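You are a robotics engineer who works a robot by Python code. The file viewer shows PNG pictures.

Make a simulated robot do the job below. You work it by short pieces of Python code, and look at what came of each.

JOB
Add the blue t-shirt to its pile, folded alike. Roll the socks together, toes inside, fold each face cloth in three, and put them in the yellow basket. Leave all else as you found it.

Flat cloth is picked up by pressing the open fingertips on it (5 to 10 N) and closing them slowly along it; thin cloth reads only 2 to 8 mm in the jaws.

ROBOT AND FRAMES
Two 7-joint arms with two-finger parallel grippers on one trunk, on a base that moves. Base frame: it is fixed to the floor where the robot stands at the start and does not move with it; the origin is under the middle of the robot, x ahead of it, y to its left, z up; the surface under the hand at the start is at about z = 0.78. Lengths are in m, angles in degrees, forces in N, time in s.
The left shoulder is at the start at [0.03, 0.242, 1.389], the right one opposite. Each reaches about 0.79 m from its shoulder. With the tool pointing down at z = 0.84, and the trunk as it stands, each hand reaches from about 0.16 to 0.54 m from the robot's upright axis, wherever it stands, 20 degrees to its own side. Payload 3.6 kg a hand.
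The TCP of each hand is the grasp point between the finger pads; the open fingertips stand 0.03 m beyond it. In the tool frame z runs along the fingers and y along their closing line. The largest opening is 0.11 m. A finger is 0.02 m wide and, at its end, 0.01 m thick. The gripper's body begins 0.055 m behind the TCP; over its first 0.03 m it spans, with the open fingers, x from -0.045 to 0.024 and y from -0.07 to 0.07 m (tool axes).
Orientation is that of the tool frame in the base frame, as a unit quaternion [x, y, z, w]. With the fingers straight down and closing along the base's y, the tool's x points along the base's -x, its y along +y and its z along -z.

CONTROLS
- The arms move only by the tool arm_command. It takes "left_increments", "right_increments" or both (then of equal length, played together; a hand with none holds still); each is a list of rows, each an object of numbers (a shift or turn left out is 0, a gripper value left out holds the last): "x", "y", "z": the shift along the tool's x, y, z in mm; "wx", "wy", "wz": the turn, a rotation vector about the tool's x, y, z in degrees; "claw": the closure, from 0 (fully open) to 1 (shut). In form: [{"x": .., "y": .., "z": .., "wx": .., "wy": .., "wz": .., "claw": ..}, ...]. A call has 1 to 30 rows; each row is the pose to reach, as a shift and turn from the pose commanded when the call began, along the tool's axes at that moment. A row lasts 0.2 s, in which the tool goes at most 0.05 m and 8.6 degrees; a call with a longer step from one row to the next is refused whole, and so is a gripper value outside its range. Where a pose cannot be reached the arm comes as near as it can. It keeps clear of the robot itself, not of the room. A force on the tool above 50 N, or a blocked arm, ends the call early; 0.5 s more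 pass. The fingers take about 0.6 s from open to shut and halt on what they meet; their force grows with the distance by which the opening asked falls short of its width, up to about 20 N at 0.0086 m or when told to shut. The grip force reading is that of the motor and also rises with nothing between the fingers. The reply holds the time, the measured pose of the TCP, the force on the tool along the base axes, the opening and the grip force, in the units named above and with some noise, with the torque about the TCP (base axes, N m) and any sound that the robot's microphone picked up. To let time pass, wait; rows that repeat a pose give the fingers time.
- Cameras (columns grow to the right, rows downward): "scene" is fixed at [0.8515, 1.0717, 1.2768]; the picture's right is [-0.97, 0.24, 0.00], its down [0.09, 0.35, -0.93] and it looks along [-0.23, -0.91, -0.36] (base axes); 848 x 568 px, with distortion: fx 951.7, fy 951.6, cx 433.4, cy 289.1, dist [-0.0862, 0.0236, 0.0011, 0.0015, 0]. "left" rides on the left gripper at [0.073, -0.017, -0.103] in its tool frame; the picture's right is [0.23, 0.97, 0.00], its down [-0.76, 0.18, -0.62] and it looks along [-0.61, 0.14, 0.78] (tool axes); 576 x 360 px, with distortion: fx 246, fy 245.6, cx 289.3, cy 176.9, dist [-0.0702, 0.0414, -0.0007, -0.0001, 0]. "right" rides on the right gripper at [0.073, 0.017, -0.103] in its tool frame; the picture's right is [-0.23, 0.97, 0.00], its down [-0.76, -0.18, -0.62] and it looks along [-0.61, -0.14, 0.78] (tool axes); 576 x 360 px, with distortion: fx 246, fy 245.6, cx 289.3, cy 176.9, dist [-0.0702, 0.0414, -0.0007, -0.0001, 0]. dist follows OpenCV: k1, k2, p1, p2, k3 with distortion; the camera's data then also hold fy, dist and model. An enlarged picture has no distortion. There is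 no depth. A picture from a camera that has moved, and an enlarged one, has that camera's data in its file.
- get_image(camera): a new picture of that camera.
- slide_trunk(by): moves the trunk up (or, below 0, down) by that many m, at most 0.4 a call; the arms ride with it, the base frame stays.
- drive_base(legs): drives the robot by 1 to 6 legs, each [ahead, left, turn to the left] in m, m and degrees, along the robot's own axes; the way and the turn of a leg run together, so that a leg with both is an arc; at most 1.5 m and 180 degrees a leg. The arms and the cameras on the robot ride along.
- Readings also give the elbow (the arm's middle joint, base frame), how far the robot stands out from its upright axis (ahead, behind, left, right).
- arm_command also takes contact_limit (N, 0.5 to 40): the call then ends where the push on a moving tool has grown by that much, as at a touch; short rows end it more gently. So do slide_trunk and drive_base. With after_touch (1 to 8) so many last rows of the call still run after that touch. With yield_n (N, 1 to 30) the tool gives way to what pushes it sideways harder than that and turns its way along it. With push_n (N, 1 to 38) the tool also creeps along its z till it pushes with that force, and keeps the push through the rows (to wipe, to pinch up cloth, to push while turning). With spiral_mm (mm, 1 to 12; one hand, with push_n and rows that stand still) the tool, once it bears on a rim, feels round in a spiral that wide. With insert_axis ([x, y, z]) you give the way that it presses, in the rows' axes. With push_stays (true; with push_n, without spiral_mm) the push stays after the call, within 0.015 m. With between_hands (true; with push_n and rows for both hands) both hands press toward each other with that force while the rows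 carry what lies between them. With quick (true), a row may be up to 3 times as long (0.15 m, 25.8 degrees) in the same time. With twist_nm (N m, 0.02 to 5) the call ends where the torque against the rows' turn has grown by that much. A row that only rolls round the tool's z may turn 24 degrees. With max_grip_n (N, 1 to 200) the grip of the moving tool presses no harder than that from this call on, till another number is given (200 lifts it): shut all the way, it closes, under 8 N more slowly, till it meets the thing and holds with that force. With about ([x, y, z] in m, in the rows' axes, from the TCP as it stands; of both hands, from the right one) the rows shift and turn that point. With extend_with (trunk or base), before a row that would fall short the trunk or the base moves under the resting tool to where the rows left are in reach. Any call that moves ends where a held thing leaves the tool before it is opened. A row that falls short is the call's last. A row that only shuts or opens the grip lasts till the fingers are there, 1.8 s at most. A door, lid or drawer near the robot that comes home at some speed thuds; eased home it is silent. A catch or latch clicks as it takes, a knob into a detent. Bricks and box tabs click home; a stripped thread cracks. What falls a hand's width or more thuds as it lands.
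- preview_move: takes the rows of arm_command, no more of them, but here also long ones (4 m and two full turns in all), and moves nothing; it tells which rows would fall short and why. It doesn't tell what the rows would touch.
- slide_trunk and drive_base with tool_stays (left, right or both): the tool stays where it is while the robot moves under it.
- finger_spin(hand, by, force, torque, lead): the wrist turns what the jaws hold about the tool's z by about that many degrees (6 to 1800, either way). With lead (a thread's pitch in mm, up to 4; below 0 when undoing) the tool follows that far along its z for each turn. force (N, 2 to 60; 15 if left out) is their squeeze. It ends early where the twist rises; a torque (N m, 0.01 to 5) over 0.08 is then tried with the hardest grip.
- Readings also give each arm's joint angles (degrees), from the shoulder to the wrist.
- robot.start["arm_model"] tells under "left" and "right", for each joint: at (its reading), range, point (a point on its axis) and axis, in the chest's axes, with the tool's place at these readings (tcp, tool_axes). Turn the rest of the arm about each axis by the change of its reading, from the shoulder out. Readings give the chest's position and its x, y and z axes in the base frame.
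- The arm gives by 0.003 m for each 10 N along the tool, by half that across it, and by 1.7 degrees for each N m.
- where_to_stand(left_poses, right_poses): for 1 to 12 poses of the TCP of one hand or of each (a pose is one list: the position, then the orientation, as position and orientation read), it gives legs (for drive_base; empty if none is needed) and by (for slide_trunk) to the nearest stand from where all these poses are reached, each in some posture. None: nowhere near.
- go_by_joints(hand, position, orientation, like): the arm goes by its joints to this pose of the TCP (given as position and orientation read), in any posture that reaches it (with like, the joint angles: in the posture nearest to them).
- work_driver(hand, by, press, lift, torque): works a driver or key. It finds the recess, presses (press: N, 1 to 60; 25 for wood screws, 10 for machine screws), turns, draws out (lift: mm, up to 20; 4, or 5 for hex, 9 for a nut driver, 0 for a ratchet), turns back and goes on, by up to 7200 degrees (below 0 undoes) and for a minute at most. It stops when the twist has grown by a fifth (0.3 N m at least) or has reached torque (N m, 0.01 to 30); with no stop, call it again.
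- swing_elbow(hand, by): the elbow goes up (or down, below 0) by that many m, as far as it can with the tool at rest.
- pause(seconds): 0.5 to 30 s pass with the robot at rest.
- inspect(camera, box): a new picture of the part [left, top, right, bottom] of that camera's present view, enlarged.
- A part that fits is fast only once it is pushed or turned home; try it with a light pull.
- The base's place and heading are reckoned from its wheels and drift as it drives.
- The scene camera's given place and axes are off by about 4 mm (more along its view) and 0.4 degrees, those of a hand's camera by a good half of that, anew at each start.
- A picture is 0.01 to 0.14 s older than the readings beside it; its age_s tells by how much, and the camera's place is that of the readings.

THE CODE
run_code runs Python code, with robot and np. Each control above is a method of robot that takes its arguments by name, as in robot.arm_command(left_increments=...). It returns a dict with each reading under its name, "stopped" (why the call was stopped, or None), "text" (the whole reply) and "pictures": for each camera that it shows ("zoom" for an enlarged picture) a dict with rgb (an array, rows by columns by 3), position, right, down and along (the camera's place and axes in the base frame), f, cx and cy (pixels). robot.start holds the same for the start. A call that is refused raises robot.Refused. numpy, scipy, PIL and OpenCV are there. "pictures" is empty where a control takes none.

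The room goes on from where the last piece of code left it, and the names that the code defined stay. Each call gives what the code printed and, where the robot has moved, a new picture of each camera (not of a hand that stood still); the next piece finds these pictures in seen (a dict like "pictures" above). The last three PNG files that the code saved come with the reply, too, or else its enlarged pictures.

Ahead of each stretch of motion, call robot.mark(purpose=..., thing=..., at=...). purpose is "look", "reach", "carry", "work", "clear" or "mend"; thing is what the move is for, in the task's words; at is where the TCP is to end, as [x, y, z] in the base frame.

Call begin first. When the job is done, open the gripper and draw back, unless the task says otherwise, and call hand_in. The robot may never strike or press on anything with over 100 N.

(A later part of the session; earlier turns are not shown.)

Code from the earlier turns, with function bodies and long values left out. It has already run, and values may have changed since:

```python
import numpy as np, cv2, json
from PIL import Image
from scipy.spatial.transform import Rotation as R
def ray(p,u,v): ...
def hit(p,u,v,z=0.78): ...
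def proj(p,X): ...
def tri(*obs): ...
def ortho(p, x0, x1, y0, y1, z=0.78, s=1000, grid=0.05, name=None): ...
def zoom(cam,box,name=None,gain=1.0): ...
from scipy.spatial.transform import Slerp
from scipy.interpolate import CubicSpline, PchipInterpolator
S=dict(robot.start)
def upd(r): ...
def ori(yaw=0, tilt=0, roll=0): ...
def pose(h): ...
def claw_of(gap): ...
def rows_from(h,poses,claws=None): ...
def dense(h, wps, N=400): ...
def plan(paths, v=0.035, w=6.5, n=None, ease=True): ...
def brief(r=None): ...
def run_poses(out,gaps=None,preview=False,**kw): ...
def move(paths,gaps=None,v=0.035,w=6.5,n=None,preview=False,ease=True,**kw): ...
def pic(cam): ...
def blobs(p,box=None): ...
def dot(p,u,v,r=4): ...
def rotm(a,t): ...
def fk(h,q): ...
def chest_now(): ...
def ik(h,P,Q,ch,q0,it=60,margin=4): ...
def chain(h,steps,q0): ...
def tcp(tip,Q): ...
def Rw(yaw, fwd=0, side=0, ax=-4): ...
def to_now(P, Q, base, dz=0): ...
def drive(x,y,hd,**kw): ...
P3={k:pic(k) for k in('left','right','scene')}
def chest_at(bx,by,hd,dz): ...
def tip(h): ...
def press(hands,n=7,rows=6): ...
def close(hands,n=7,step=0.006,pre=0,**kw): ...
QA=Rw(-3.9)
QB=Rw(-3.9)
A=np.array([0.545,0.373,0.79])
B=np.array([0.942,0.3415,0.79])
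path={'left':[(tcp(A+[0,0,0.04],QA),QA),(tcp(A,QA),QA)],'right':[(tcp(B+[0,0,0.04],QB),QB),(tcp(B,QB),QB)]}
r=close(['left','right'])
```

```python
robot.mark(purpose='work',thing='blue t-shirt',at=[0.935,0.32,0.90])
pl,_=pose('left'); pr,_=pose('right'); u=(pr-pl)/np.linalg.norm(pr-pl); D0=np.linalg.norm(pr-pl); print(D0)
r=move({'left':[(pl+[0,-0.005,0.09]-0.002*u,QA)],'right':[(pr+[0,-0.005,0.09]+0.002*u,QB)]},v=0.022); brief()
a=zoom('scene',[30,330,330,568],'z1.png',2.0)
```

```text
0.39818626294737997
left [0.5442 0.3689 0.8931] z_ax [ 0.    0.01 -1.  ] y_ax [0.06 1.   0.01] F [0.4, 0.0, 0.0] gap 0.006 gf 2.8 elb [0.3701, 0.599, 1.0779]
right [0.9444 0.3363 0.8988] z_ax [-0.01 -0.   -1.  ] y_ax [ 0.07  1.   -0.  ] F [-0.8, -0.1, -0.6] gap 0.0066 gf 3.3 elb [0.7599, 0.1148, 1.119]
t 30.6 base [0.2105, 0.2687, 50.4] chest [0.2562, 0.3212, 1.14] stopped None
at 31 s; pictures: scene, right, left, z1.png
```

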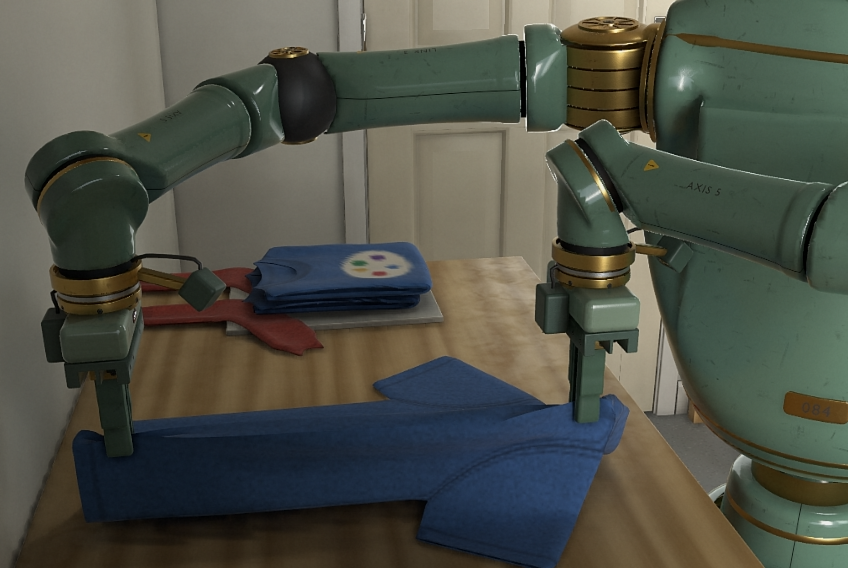

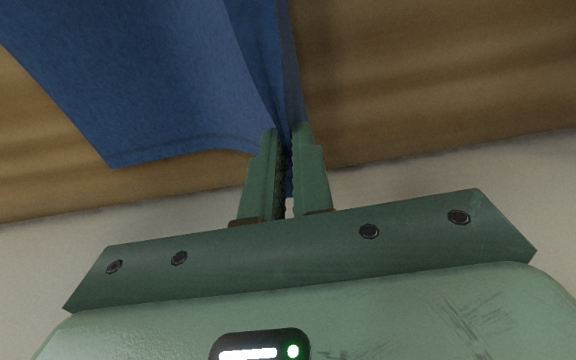

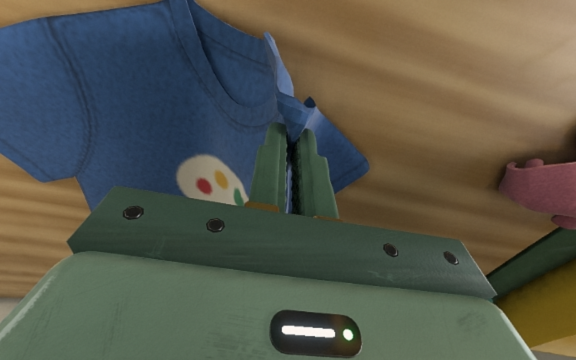

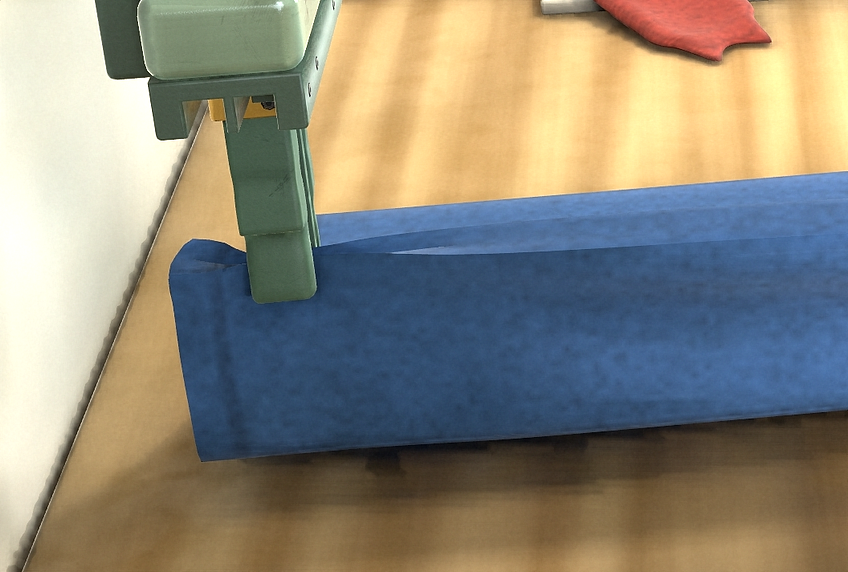

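```python
TY=-4.5; ZT=R.from_euler('z',TY,degrees=True)
def W(u,v,z=0.78): return ZT.apply([u,v,z])
def T(p): return ZT.inv().apply(np.array(p,float))
def timed(fn,v=0.035,w=6.0,ease=True,N=200):
    # fn(s), s in 0..1 -> {hand:(p,R)}; returns rows of poses with an eased, bounded pace
    ss=np.linspace(0,1,N); F=[fn(s) for s in ss]; hs=list(F[0])
    d=np.array([max(max(np.linalg.norm(F[i+1][h][0]-F[i][h][0])/v,np.degrees((F[i][h][1].inv()*F[i+1][h][1]).magnitude())/w) for h in hs) for i in range(N-1)])+1e-6
    t=np.r_[0,np.cumsum(d)]; k=int(np.ceil(t[-1]+(2 if ease else 0)))
    wgt=np.ones(k)
    if ease and k>=5: wgt[0]=wgt[-1]=0.35; wgt[1]=wgt[-2]=0.75
    tt=np.cumsum(wgt)/wgt.sum()*t[-1]
    G=[fn(s) for s in np.interp(tt,t,ss)]
    return {h:[g[h] for g in G] for h in hs}
def blend(fn):
    # take up the small difference between the present pose and fn(0) over the first third
    F0=fn(0); dp={h:pose(h)[0]-F0[h][0] for h in F0}; dr={h:(pose(h)[1]*F0[h][1].inv()).as_rotvec() for h in F0}
    def g(s):
        a=max(0,1-3*s); F=fn(s)
        return {h:(F[h][0]+a*dp[h],R.from_rotvec(a*dr[h])*F[h][1]) for h in F}
    return g
def spline(keys):
    K=np.array(keys,float); t=np.linspace(0,1,len(K))
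    return PchipInterpolator(t,K) if len(K)>2 else (lambda s:K[0]+(K[1]-K[0])*s)
def bar(keys):
    # keys: cx,cy,ztip,phi (left->right hand),roll,D
    f=spline(keys)
    def fn(s):
        cx,cy,z,ph,ro,D=f(s); e=np.array([np.cos(np.radians(ph)),np.sin(np.radians(ph)),0]); Q=ori(ph,0,ro); c=np.array([cx,cy,z])
        return {'left':(tcp(c-e*D/2,Q),Q),'right':(tcp(c+e*D/2,Q),Q)}
    return blend(fn)
tl,tr=tip('left'),tip('right'); c=(tl+tr)/2; print(c,np.linalg.norm(tl-tr))
D1=0.404
out=timed(bar([[c[0],c[1],c[2],-4.5,0,0.402],[0.745,0.34,1.02,-24,12,D1],[0.735,0.35,1.155,-58,28,D1]]),v=0.03,w=5)
r=run_poses(out,preview=True)
b2=W(0.10,0.342); c2=chest_at(b2[0],b2[1],TY,-0.25); print(b2)
for h,v_ in(('left',0.544),('right',0.14)):
    st=[('stay',*out[h][-1],c2)]
    for nm,u_,z_,ro in(('top',0.835,1.15,42),('mid',0.65,0.97,35),('end',0.465,0.79,28)):
        Q=ori(TY-90,0,ro); st.append((nm,tcp(W(u_,v_,z_),Q),Q,c2))
    chain(h,[('w2',*out[h][-1],chest_now())]+st,S[h+'_joint angles'])
```

```text
[0.7442 0.3527 0.866 ] 0.40134118641601807
16 rows; left hand would fall short: row 2, 3 (row 2: joint 2 at its end (1 is at the shoulder); short by 0.02 m and 2.0 degrees; another posture of the arm reaches the last pose; with extend_with the robot looks for a place from which the rows are in reach)
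[0.1265 0.3331 0.78  ]
left w2 err 0.000 0.0 [ 112.  -18.  -58.   77.  123. -146.   35.] elb [0.35 0.63 1.2 ] wr [0.54 0.47 1.35]
left stay err 0.000 0.0 [ 131.   41.  -85.  111.  152. -147.   71.] elb [0.46 0.73 1.27] wr [0.54 0.47 1.35]
left top err 0.000 0.0 [  93.   13.  -31.   67.   71. -122.  -26.] elb [0.54 0.6  1.12] wr [0.73 0.49 1.31]
left mid err 0.000 0.0 [  57.   30.  -31.  123.   93. -148.   14.] elb [0.46 0.69 0.96] wr [0.56 0.5  1.15]
left end err 0.022 2.9 [  25.   45.  -50.  140.   58. -120.   14.] elb [0.32 0.77 0.91] wr [0.43 0.5  0.97]
right w2 err 0.000 0.0 [ 109.  104.  -51.  115. -139.  139. -115.] elb [ 0.66 -0.06  1.15] wr [0.75 0.12 1.35]
right stay err 0.000 0.0 [ 117.    2.  -62.   24. -137.  107. -138.] elb [0.49 0.08 1.23] wr [0.75 0.12 1.35]
right top err 0.000 0.0 [ 106.   25.  -63.   67. -156.  103.  -86.] elb [ 0.48 -0.05  1.18] wr [0.7  0.09 1.31]
right mid err 0.000 0.0 [  89.   50.  -73.  123. -160.  108.  -56.] elb [ 0.4  -0.15  1.1 ] wr [0.53 0.1  1.15]
right end err 0.017 8.6 [ 116.   35. -143.  140. -160.   75.    9.] elb [ 0.44 -0.1   1.18] wr [0.41 0.12 1.  ]
at 32 s; pictures: scene
```

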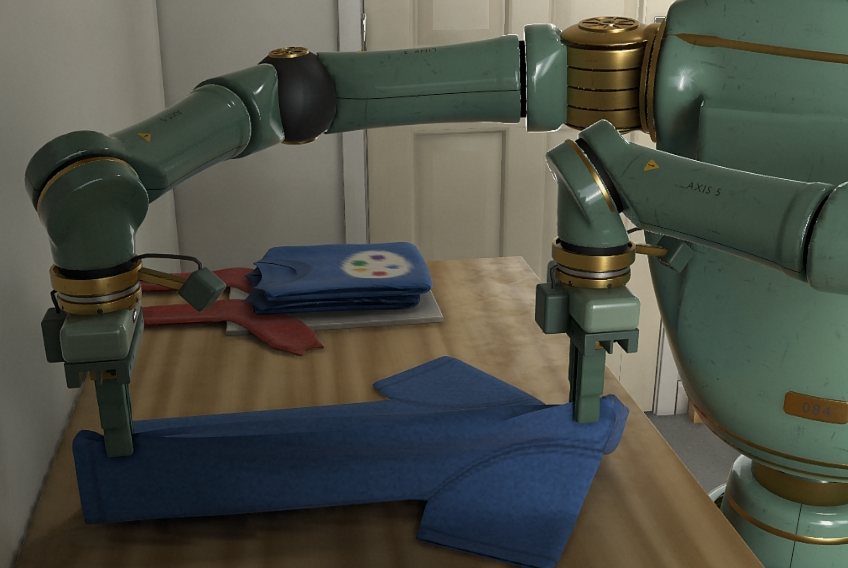

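```python
out=timed(bar([[c[0],c[1],c[2],-4.5,0,0.402],[0.728,0.385,0.96,-16,2,D1],[0.705,0.39,1.07,-40,14,D1],[0.68,0.365,1.155,-64,28,D1]]),v=0.03,w=5.5)
r=run_poses(out,preview=True)
b2=W(0.065,0.342); c2=chest_at(b2[0],b2[1],TY,-0.25); print(b2)
for h,v_ in(('left',0.544),('right',0.14)):
    st=[('stay',*out[h][-1],c2)]
    for nm,u_,z_,ro in(('top',0.835,1.15,44),('mid',0.65,0.97,35),('end',0.465,0.79,24)):
        Q=ori(TY-90,0,ro); st.append((nm,tcp(W(u_,v_,z_),Q),Q,c2))
    chain(h,[('w2',*out[h][-1],chest_now())]+st,S[h+'_joint angles'])
```

```text
17 rows; every row is in reach
[0.0916 0.3358 0.78  ]
left w2 err 0.000 0.0 [ 110.   -8.  -58.   89.  128. -145.   33.] elb [0.33 0.68 1.2 ] wr [0.5  0.5  1.35]
left stay err 0.000 0.0 [ 128.   47.  -81.  114.  150. -147.   64.] elb [0.42 0.76 1.25] wr [0.5  0.5  1.35]
left top err 0.000 0.0 [  97.   12.  -35.   56.   65. -108.  -35.] elb [0.51 0.59 1.14] wr [0.72 0.49 1.31]
left mid err 0.000 0.1 [  60.   29.  -33.  115.   86. -139.    4.] elb [0.44 0.69 0.97] wr [0.56 0.5  1.15]
left end err 0.000 0.0 [  21.   39.  -37.  138.   65. -126.    7.] elb [0.28 0.75 0.89] wr [0.42 0.51 0.99]
right w2 err 0.000 0.0 [ 106.  107.  -41.  129. -137.  148. -103.] elb [ 0.64 -0.07  1.15] wr [0.68 0.14 1.35]
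right stay err 0.000 0.0 [ 109.   12.  -54.   55. -152.  119. -123.] elb [0.46 0.02 1.19] wr [0.68 0.14 1.35]
right top err 0.000 0.0 [ 105.   19.  -57.   56. -160.   98.  -91.] elb [ 0.45 -0.01  1.17] wr [0.69 0.09 1.31]
right mid err 0.000 0.1 [  87.   46.  -70.  115. -160.  106.  -60.] elb [ 0.37 -0.14  1.09] wr [0.53 0.1  1.15]
right end err 0.004 2.4 [ 117.   38. -143.  137. -160.   70.    6.] elb [ 0.4  -0.11  1.18] wr [0.4  0.11 1.  ]
at 32 s; pictures: scene
```

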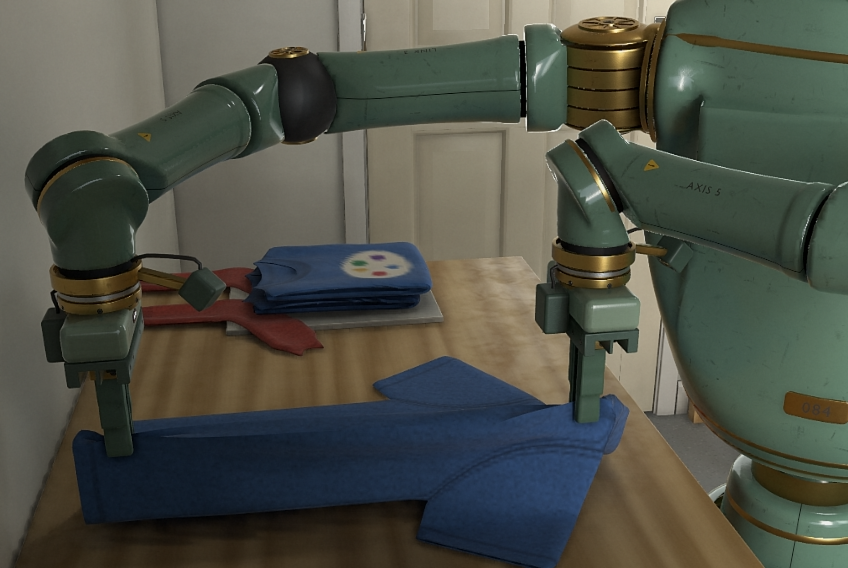

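```python
robot.mark(purpose='work',thing='blue t-shirt',at=[float(a) for a in out['right'][-1][0]])
r=run_poses(out); brief(); print(np.linalg.norm(tip('left')-tip('right')),S['left_joint angles'],S['right_joint angles'])
```

```text
left [0.5779 0.5418 1.1805] z_ax [ 0.42  0.2  -0.88] y_ax [0.79 0.39 0.47] F [0.3, -0.8, -0.4] gap 0.0058 gf 3.0 elb [0.318, 0.6829, 1.2099]
right [0.7539 0.1767 1.1806] z_ax [ 0.43  0.21 -0.88] y_ax [0.79 0.39 0.47] F [0.1, 1.6, 0.0] gap 0.0065 gf 2.8 elb [0.64, -0.0701, 1.148]
t 36.3 base [0.2105, 0.2687, 50.4] chest [0.2557, 0.3207, 1.1408] stopped None
0.40517013318425793 [112.0, -6.2, -60.6, 89.8, 126.7, -139.1, 29.5] [109.0, 107.2, -43.5, 130.1, -138.2, 149.2, -104.7]
at 37 s; pictures: scene, right, left
```

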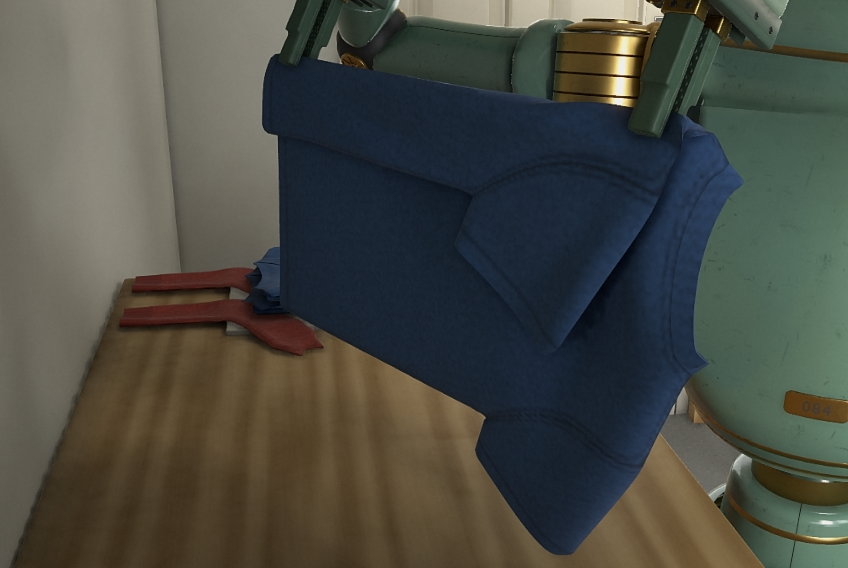

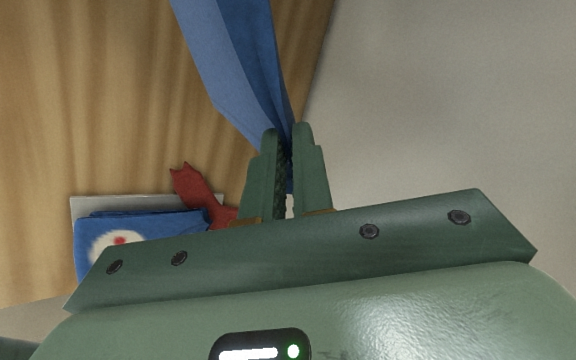

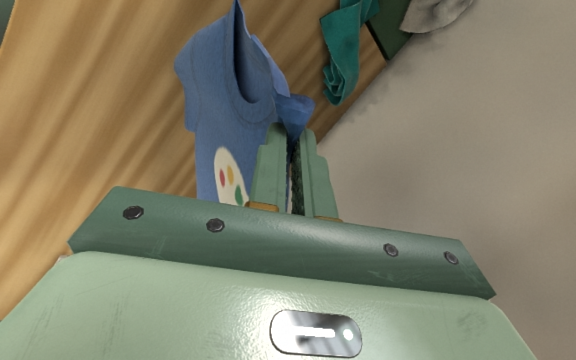

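```python
P4=dict(seen)
zg=zoom('left',[380,0,500,75],'z1.png',1.4)
def hit_plane(p,u,v,P,n):
    o,d=ray(p,u,v); return o+d*((np.array(P)-o)@n)/(d@n)
tl,tr=tip('left'),tip('right'); e=(tr-tl)/np.linalg.norm(tr-tl); n_=np.cross(e,[0,0,1])
for nm,uv in [('Rsleeve tip',(562,555)),('R hem',(281,309)),('R armpit',(486,416)),('L hem',(265,130)),('L armpit',(472,195)),('L sleeve tip',(557,349)),('collarL',(742,181)),('collarR',(707,363)),('tipL',(648,137)),('tipR',(290,65))]:
    X=hit_plane(P4['scene'],*uv,tl,n_); print(nm,'along %.3f z %.3f'%((X-tl)@e,X[2]))
print(tl,tr)
```

```text
Rsleeve tip along 0.042 z 0.828
R hem along 0.442 z 0.906
R armpit along 0.130 z 0.912
L hem along 0.452 z 1.092
L armpit along 0.151 z 1.089
L sleeve tip along 0.058 z 0.995
collarL along -0.074 z 1.145
collarR along -0.064 z 1.029
tipL along -0.007 z 1.159
tipR along 0.400 z 1.160
[0.5906 0.5478 1.154 ] [0.7667 0.1829 1.1542]
at 37 s; pictures: z1.png
```

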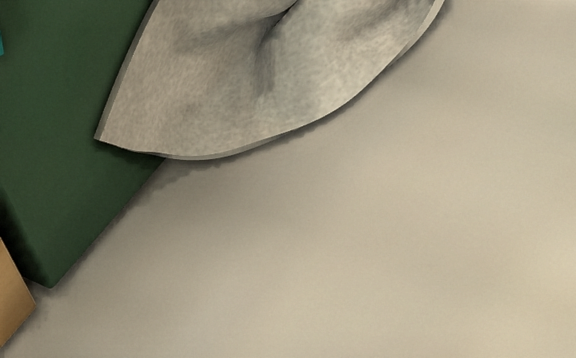

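```python
def arc_leg(x,y,hd):
    bx,by,h0=S['robot x, y, heading']; th=np.radians(hd-h0)
    d=R.from_euler('z',-h0,degrees=True).apply([x-bx,y-by,0])
    if abs(th)>1e-3: d=R.from_euler('z',-th/2).apply(d)*(th/2)/np.sin(th/2)
    return [float(d[0]),float(d[1]),float(hd-h0)]
robot.mark(purpose='work',thing='blue t-shirt',at=[float(a) for a in S['right_position']])
leg=arc_leg(b2[0],b2[1],TY); print(leg)
r=upd(robot.drive_base(legs=[leg],tool_stays='both')); brief(); print(np.linalg.norm(tip('left')-tip('right')),S['left_joint angles'],S['right_joint angles'])
```

```text
[-0.08654959659424867, 0.11243268150336952, -54.9]
left [0.5761 0.5446 1.1804] z_ax [ 0.42  0.2  -0.88] y_ax [0.79 0.39 0.47] F [0.2, -0.4, 0.1] gap 0.0058 gf 3.3 elb [0.4101, 0.7669, 1.2561]
right [0.7549 0.1808 1.1807] z_ax [ 0.43  0.21 -0.88] y_ax [0.79 0.39 0.47] F [0.0, 0.7, 0.1] gap 0.0065 gf 2.4 elb [0.4619, 0.0142, 1.1979]
t 45.5 base [0.0917, 0.332, -4.1] chest [0.1617, 0.3293, 1.14] stopped None
0.4052390400052518 [131.6, 48.1, -84.1, 115.5, 147.8, -141.8, 59.5] [109.9, 14.0, -58.5, 57.0, -146.7, 116.7, -119.7]
at 46 s; pictures: scene, right
```

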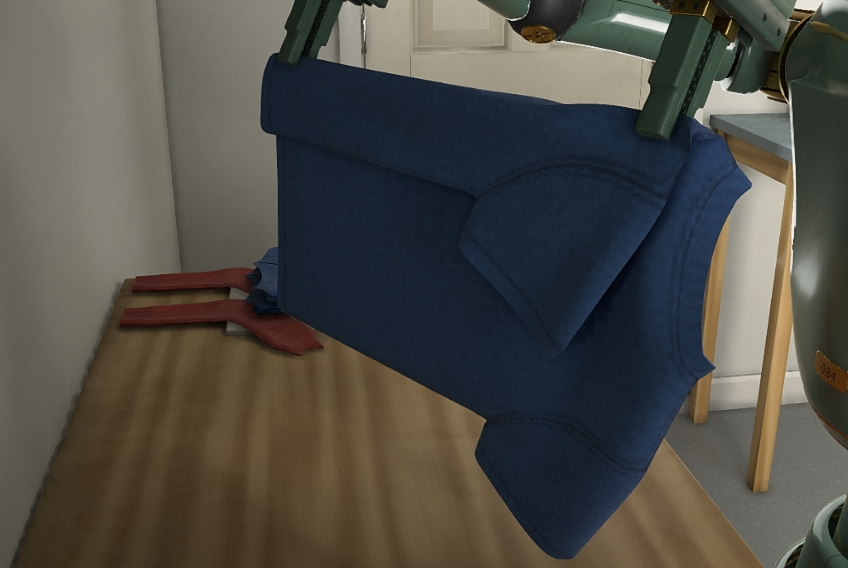

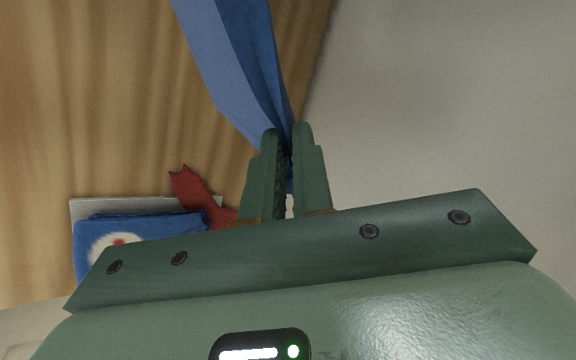

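```python
def barT(keys): return bar([[*W(k[0],k[1])[:2],*k[2:]] for k in keys])
tl,tr=tip('left'),tip('right'); cT=T((tl+tr)/2); print(cT)
VC=0.338
k1=[[cT[0],cT[1],1.154,-64,28,D1],[0.832,VC,1.135,TY-90,44,D1]]
k2=[[0.832,VC,1.135,TY-90,44,D1],[0.472,VC,0.797,TY-90,24,D1]]
o1=timed(barT(k1),v=0.028,w=4.5)
def noblend_bar(keys):
    f=spline([[*W(k[0],k[1])[:2],*k[2:]] for k in keys])
    def fn(s):
        cx,cy,z,ph,ro,D=f(s); e=np.array([np.cos(np.radians(ph)),np.sin(np.radians(ph)),0]); Q=ori(ph,0,ro); c=np.array([cx,cy,z])
        return {'left':(tcp(c-e*D/2,Q),Q),'right':(tcp(c+e*D/2,Q),Q)}
    return fn
o2=timed(noblend_bar(k2),v=0.025)
r=run_poses({h:o1[h]+o2[h] for h in o1},preview=True); print(len(o1['left']),len(o2['left']))
```

```text
[0.6472 0.4209 1.1541]
35 rows; every row is in reach
13 22
at 46 s; pictures: scene
```

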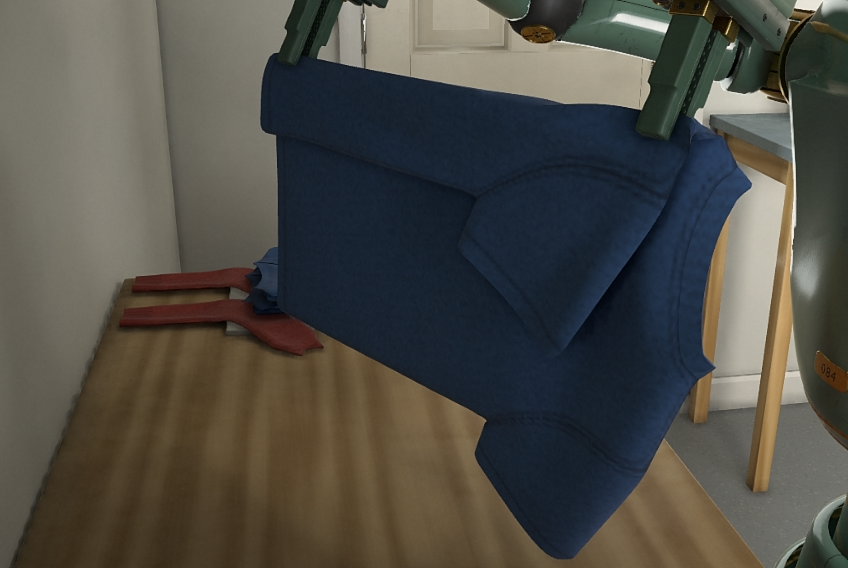

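```python
robot.mark(purpose='work',thing='blue t-shirt',at=[float(a) for a in o2['right'][-1][0]])
r=run_poses(o1); 
s1=pic('scene'); Image.fromarray(s1['rgb']).save('z1.png')
if not r['stopped']:
    r=run_poses(o2)
brief()
```

```text
left [0.5017 0.5023 0.8231] z_ax [ 0.41 -0.03 -0.91] y_ax [ 0.91 -0.07  0.41] F [0.0, -0.1, 0.0] gap 0.0058 gf 3.4 elb [0.3639, 0.792, 0.9931]
right [0.469  0.1014 0.8247] z_ax [ 0.41 -0.03 -0.91] y_ax [ 0.91 -0.08  0.41] F [0.7, 1.0, -0.1] gap 0.0061 gf 2.0 elb [0.4019, -0.1091, 1.191]
t 55.0 base [0.0917, 0.3319, -4.1] chest [0.1619, 0.3288, 1.1401] stopped None
at 55 s; pictures: scene, right, left, z1.png
```

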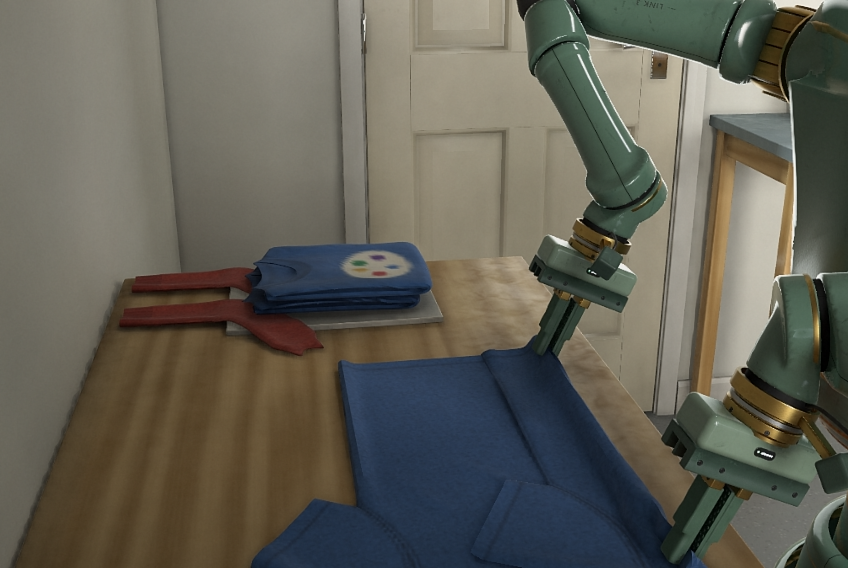

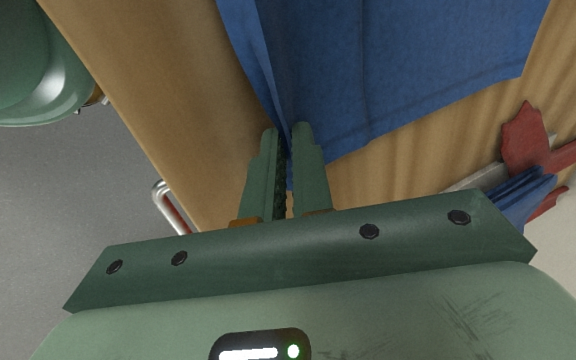

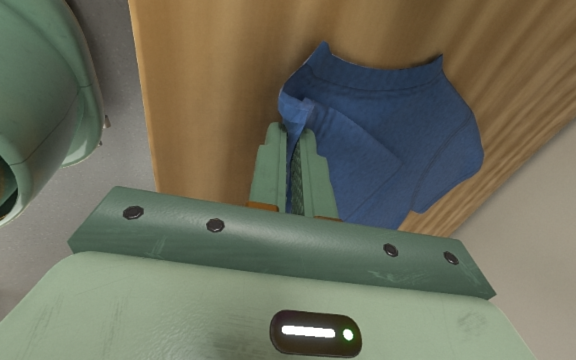

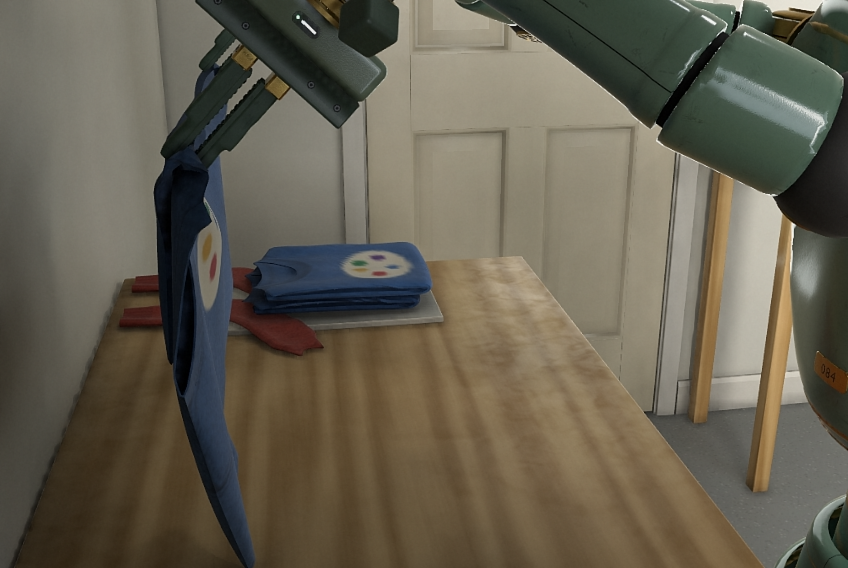

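```python
def inT(p):
    q=dict(p)
    for k in('position','right','down','along'): q[k]=T(p[k])
    return q
def orthoT(p,u0,u1,v0,v1,z=0.783,s=1500,grid=0.05,name=None,gain=1.3):
    q=inT(p); q['rgb']=np.clip(p['rgb']*gain,0,255).astype(np.uint8)
    return ortho(q,u0,u1,v0,v1,z,s,grid,name)
def hitT(p,u,v,z=0.783): return T(hit(p,u,v,z))
P5=dict(seen)
orthoT(P5['scene'],0.37,0.9,0.0,0.66,name='o1.png')
orthoT(P5['left'],0.37,0.9,0.25,0.7,name='o2.png')
orthoT(P5['right'],0.37,0.9,-0.05,0.3,name='o3.png')
```

```text
at 55 s; pictures: o1.png, o2.png, o3.png
```

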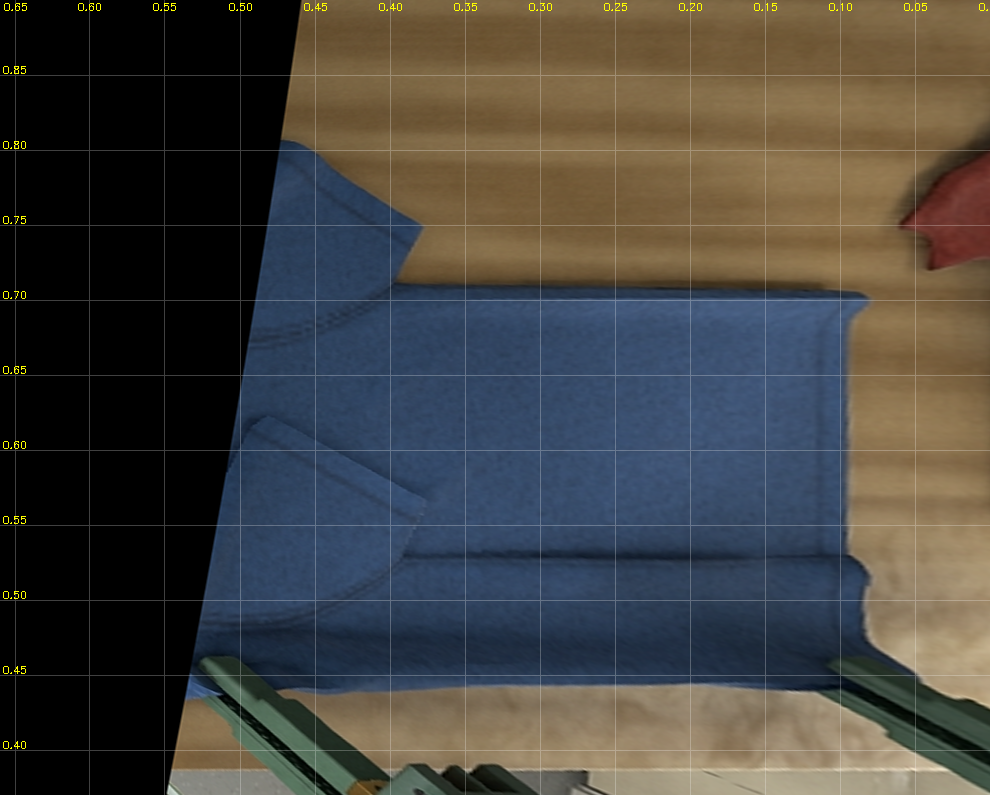

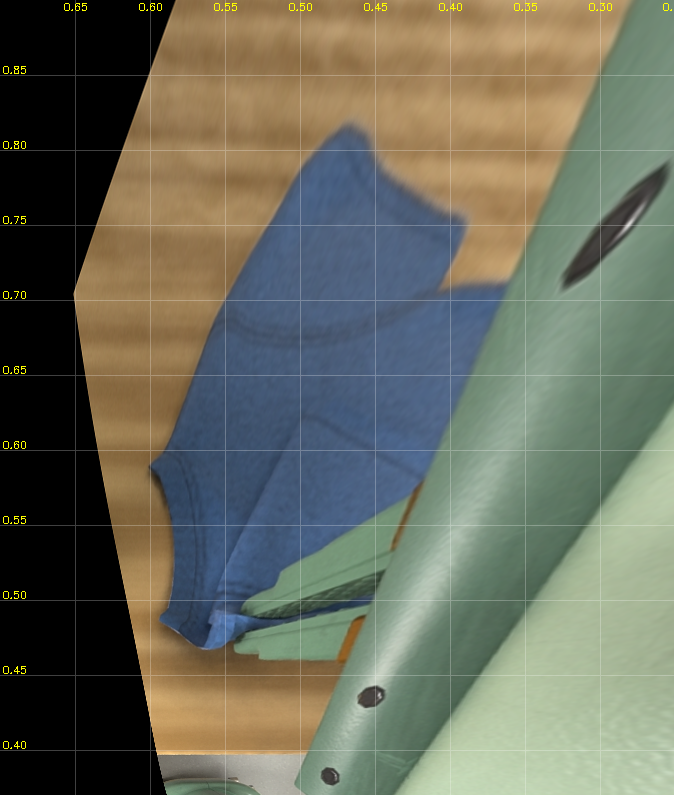

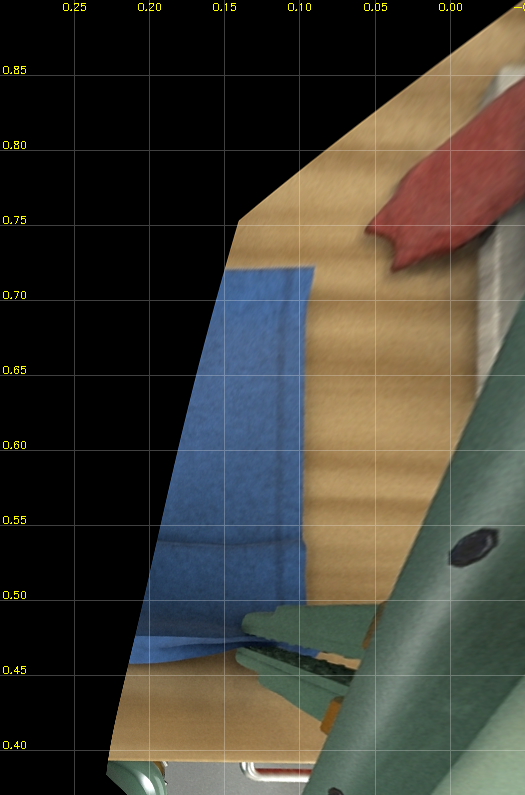

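```python
def QT(yaw=0,tilt=0,roll=0): return ori(TY+yaw,tilt,roll)
def release_to(paths,gap=0.03,gap_end=None,hold=2,v=0.035,w=6.5,preview=False,**kw):
    out=plan(paths,v,w); G={}
    for h in out:
        k=len(out[h]); g0=gap[h] if isinstance(gap,dict) else gap
        g1=g0 if gap_end is None else (gap_end[h] if isinstance(gap_end,dict) else gap_end)
        out[h]=[pose(h)]*hold+out[h]
        G[h]=[g0]*hold+[g0 if i<k//3 else g0+(g1-g0)*min(1,(i-k//3+1)/max(1,k//3)) for i in range(k)]
    return run_poses(out,G,preview,**kw)
B3=(*W(0.16,0.30)[:2],TY)
paths={}
for h,(u_,v_) in(('left',(0.765,0.46)),('right',(0.70,0.13))):
    p,q=pose(h)
    paths[h]=[(p+W(-0.008,0,0.055),q),to_now(W(u_,v_,0.93),QT(-90,0,6),B3)]
r=release_to(paths,preview=True)
if 'every row' in r['text']:
    robot.mark(purpose='clear',thing='blue t-shirt',at=[float(a) for a in paths['right'][0][0]])
    r=release_to(paths,gap=0.03,gap_end=0.045)
    robot.mark(purpose='reach',thing='blue t-shirt',at=[float(a) for a in W(0.70,0.13,0.93)])
    r=upd(robot.drive_base(legs=[arc_leg(*B3)])); brief()
    P6={k:pic(k) for k in('left','right','scene')}
    orthoT(P6['scene'],0.37,0.9,0.0,0.66,name='o1.png')
    orthoT(P6['left'],0.40,0.9,0.2,0.62,name='o2.png',grid=0.025,s=1800)
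    orthoT(P6['right'],0.40,0.9,-0.05,0.3,name='o3.png',grid=0.025,s=1800)
```

```text
13 rows; right hand would fall short: row 5 (row 5: joint 4 at its end (1 is at the shoulder); short by 0.016 m and 0.0 degrees; another posture of the arm reaches the last pose; with extend_with the robot looks for a place from which the rows are in reach)
at 55 s; pictures: scene
```

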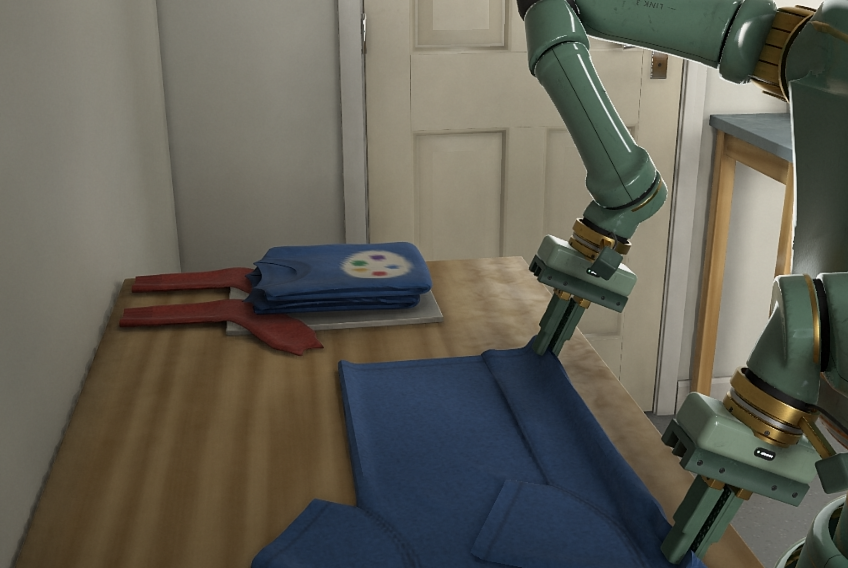

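```python
paths={}
for h,(u_,v_) in(('left',(0.765,0.46)),('right',(0.70,0.13))):
    q=QT(-90,0,12)
    paths[h]=[(tcp(tip(h)+W(-0.010,0,0.05),q),q),to_now(W(u_,v_,0.93),QT(-90,0,6),B3)]
r=release_to(paths,preview=True)
if 'every row' in r['text']:
    robot.mark(purpose='clear',thing='blue t-shirt',at=[float(a) for a in paths['right'][0][0]])
    r=release_to(paths,gap=0.03,gap_end=0.045)
    robot.mark(purpose='reach',thing='blue t-shirt',at=[float(a) for a in W(0.70,0.13,0.93)])
    r=upd(robot.drive_base(legs=[arc_leg(*B3)])); brief()
    P6={k:pic(k) for k in('left','right','scene')}
    orthoT(P6['scene'],0.37,0.9,0.0,0.66,name='o1.png')
    orthoT(P6['left'],0.40,0.9,0.2,0.62,name='o2.png',grid=0.025,s=1800)
    orthoT(P6['right'],0.40,0.9,-0.05,0.3,name='o3.png',grid=0.025,s=1800)
```

```text
13 rows; every row is in reach
left [0.7982 0.3993 0.9292] z_ax [ 0.1  -0.01 -0.99] y_ax [ 0.99 -0.08  0.1 ] F [-0.4, 0.5, 0.0] gap 0.045 gf 0.1 elb [0.5831, 0.6061, 1.0601]
right [0.7078 0.0756 0.9288] z_ax [ 0.1  -0.01 -1.  ] y_ax [ 0.99 -0.08  0.1 ] F [-0.4, -0.1, -0.3] gap 0.0454 gf 0.0 elb [0.507, -0.127, 1.2141]
t 60.8 base [0.1814, 0.2852, -4.4] chest [0.2531, 0.282, 1.1389] stopped None
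at 61 s; pictures: scene, right, left, o1.png, o2.png, o3.png
```

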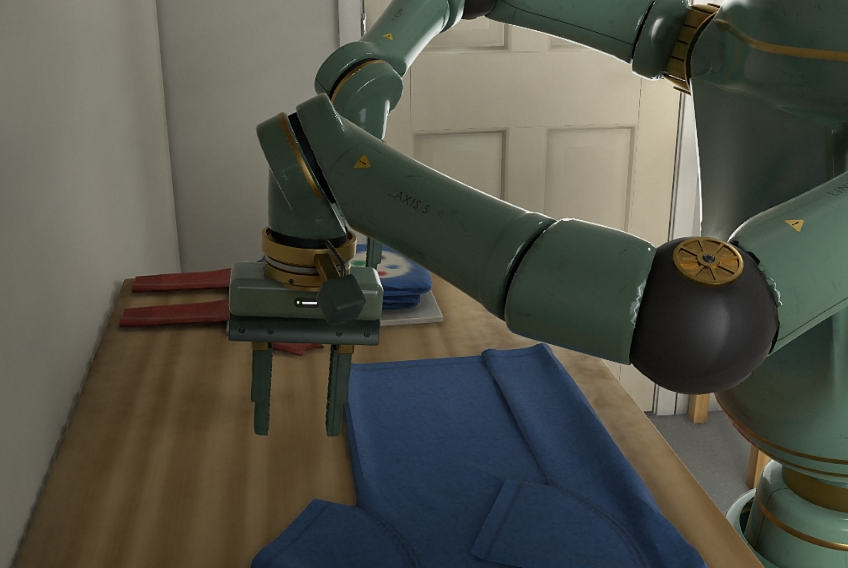

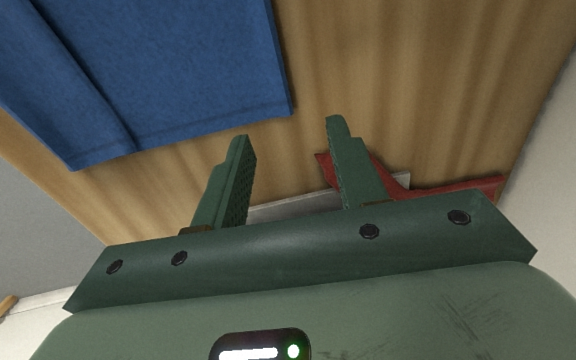

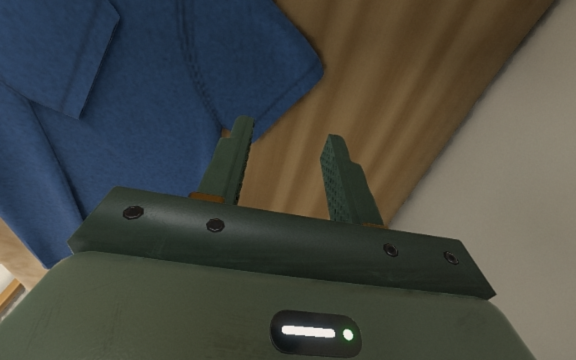

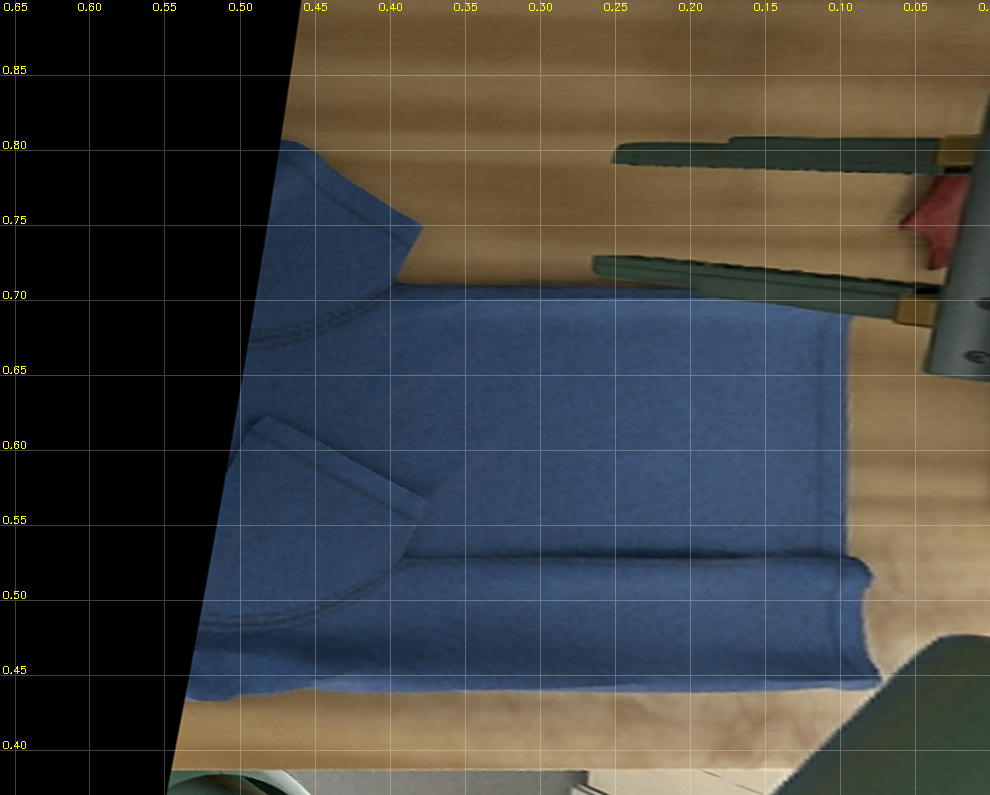

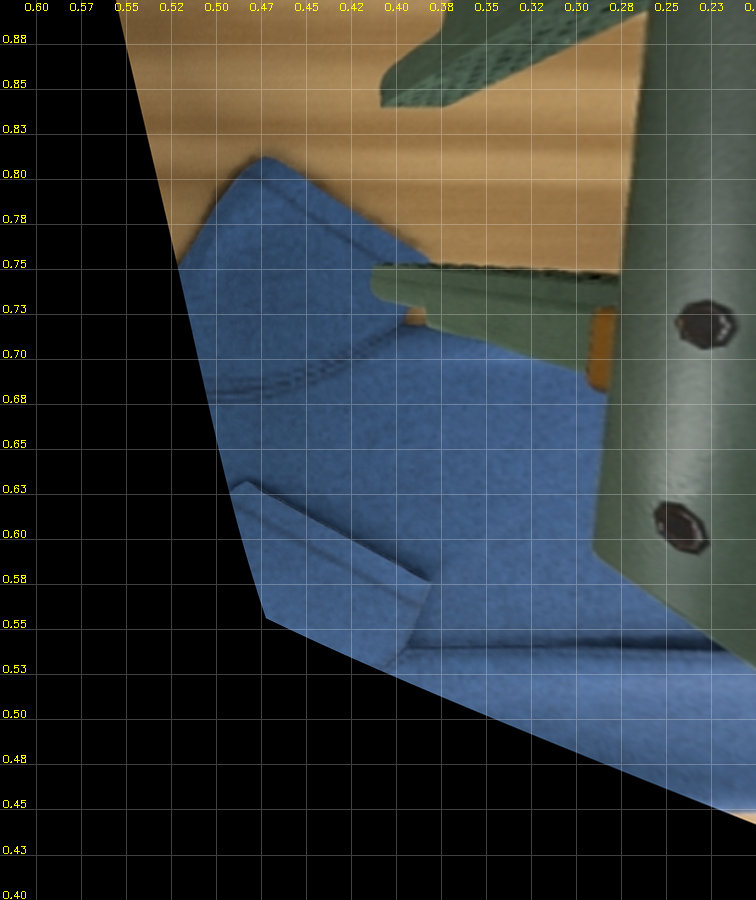

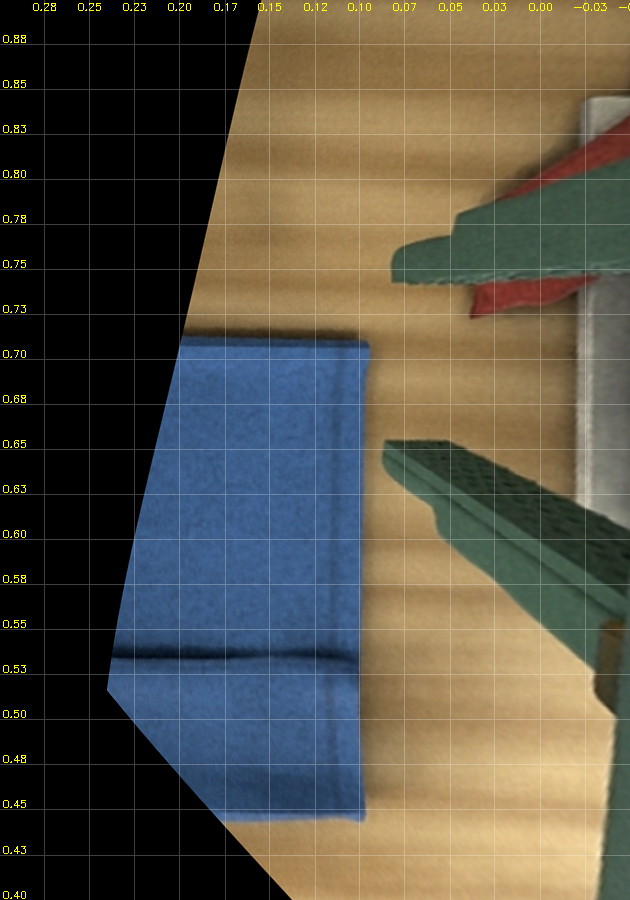

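```python
def tipT(h): return T(tip(h))
def PT(u,v,z,Q): return (tcp(W(u,v,z),Q),Q)
Q0=QT(-90)
G2={'left':(0.7935,0.467,0.045),'right':(0.6975,0.122,0.035)}
app={h:[PT(u_,v_,0.83,Q0),PT(u_,v_,0.792,Q0)] for h,(u_,v_,g) in G2.items()}
oa=plan(app,v=0.025)
def fold_fn(spec):
    # spec[h]=(p0(T tip),p1(T tip),height,Q0,Q1)
    def fn(s):
        o={}
        for h,(p0,p1,H,Qa,Qb) in spec.items():
            p0=np.array(p0,float);p1=np.array(p1,float); a=(1-np.cos(np.pi*s))/2
            p=p0+(p1-p0)*a; p[2]+=H*np.sin(np.pi*s)
            Q=Slerp([0,1],R.concatenate([Qa,Qb]))(float(np.clip(a,0,1)))
            o[h]=PT(*p,Q)
        return o
    return fn
spec={'left':([0.774,0.467,0.782],[0.512,0.467,0.803],0.098,Q0,QT(-90,0,14)),'right':([0.683,0.122,0.782],[0.590,0.122,0.798],0.036,Q0,QT(-90,0,38))}
of=timed(fold_fn(spec),v=0.025)
r=run_poses({h:oa[h]+of[h] for h in oa},preview=True)
```

```text
24 rows; right hand would fall short: row 20, 21, 22, 23, 24 (row 20: joint 3, 5 at its end (1 is at the shoulder); short by 0.007 m and 2.0 degrees; another posture of the arm reaches the last pose; with extend_with the robot looks for a place from which the rows are in reach)
at 61 s; pictures: scene
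```

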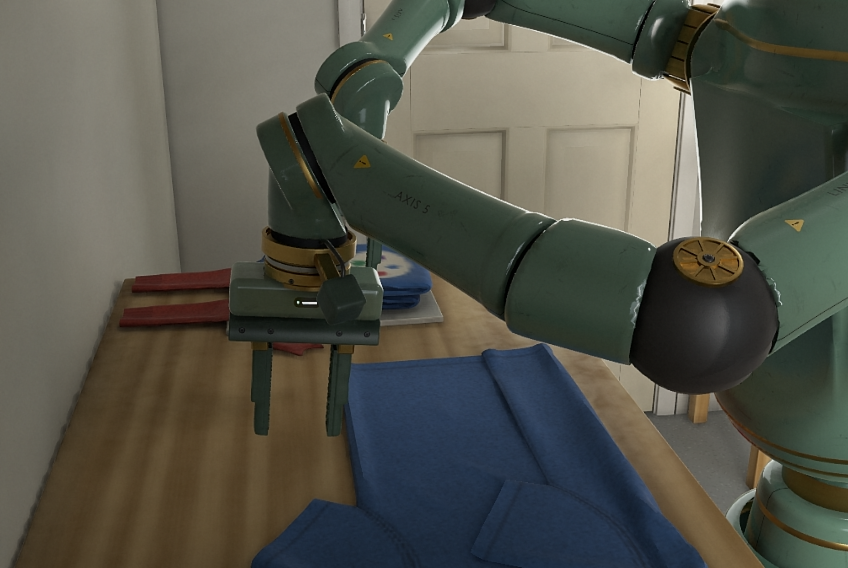

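```python
for ro in (30,25,20):
    spec['right']=([0.683,0.122,0.782],[0.590,0.122,0.798],0.036,Q0,QT(-90,0,ro))
    of=timed(fold_fn(spec),v=0.025)
    r=run_poses({h:oa[h]+of[h] for h in oa},preview=True)
```

```text
24 rows; right hand would fall short: row 22, 23, 24 (row 22: joint 3, 5 at its end (1 is at the shoulder); short by 0.005 m and 1.0 degrees; another posture of the arm reaches the last pose; with extend_with the robot looks for a place from which the rows are in reach)
24 rows; every row is in reach
24 rows; every row is in reach
at 61 s; pictures: scene
```

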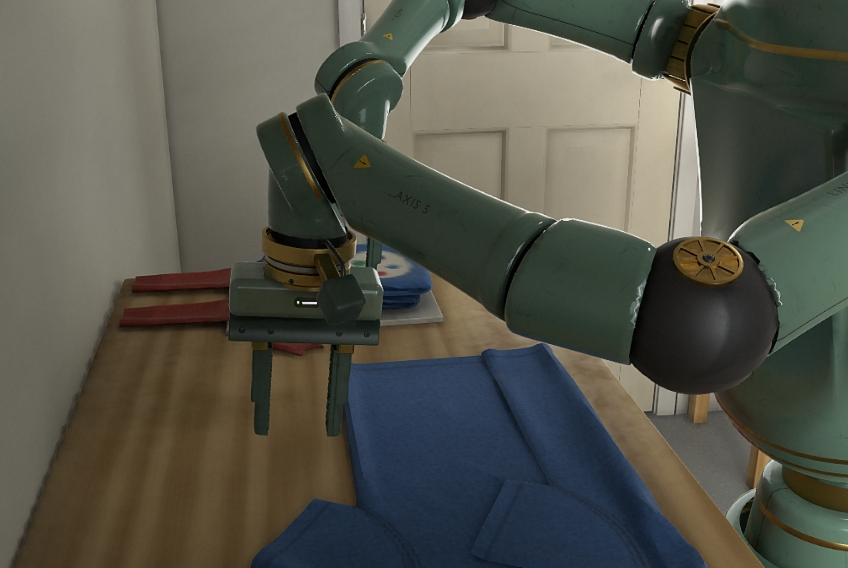

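```python
robot.mark(purpose='reach',thing='blue t-shirt',at=[float(a) for a in oa['right'][-1][0]])
r=run_poses(oa,gaps={'left':0.045,'right':0.035}); brief(); print(tipT('left'),tipT('right'))
a=zoom('right',[200,60,380,190],'z1.png',1.6); b=zoom('left',[200,60,380,190],'z2.png',1.6)
```

```text
left [0.828  0.4029 0.8221] z_ax [ 0. -0. -1.] y_ax [ 1.   -0.08  0.  ] F [-0.1, 0.3, 0.3] gap 0.045 gf 0.0 elb [0.58, 0.555, 1.022]
right [0.7055 0.0669 0.8218] z_ax [ 0. -0. -1.] y_ax [ 1.   -0.08  0.  ] F [-0.3, -0.2, 0.5] gap 0.0343 gf 0.1 elb [0.526, -0.115, 1.1492]
t 62.5 base [0.1812, 0.2852, -4.4] chest [0.2534, 0.2817, 1.1389] stopped None
[0.7939 0.4666 0.7921] [0.6981 0.122  0.7918]
at 63 s; pictures: scene, right, left, z1.png, z2.png
```

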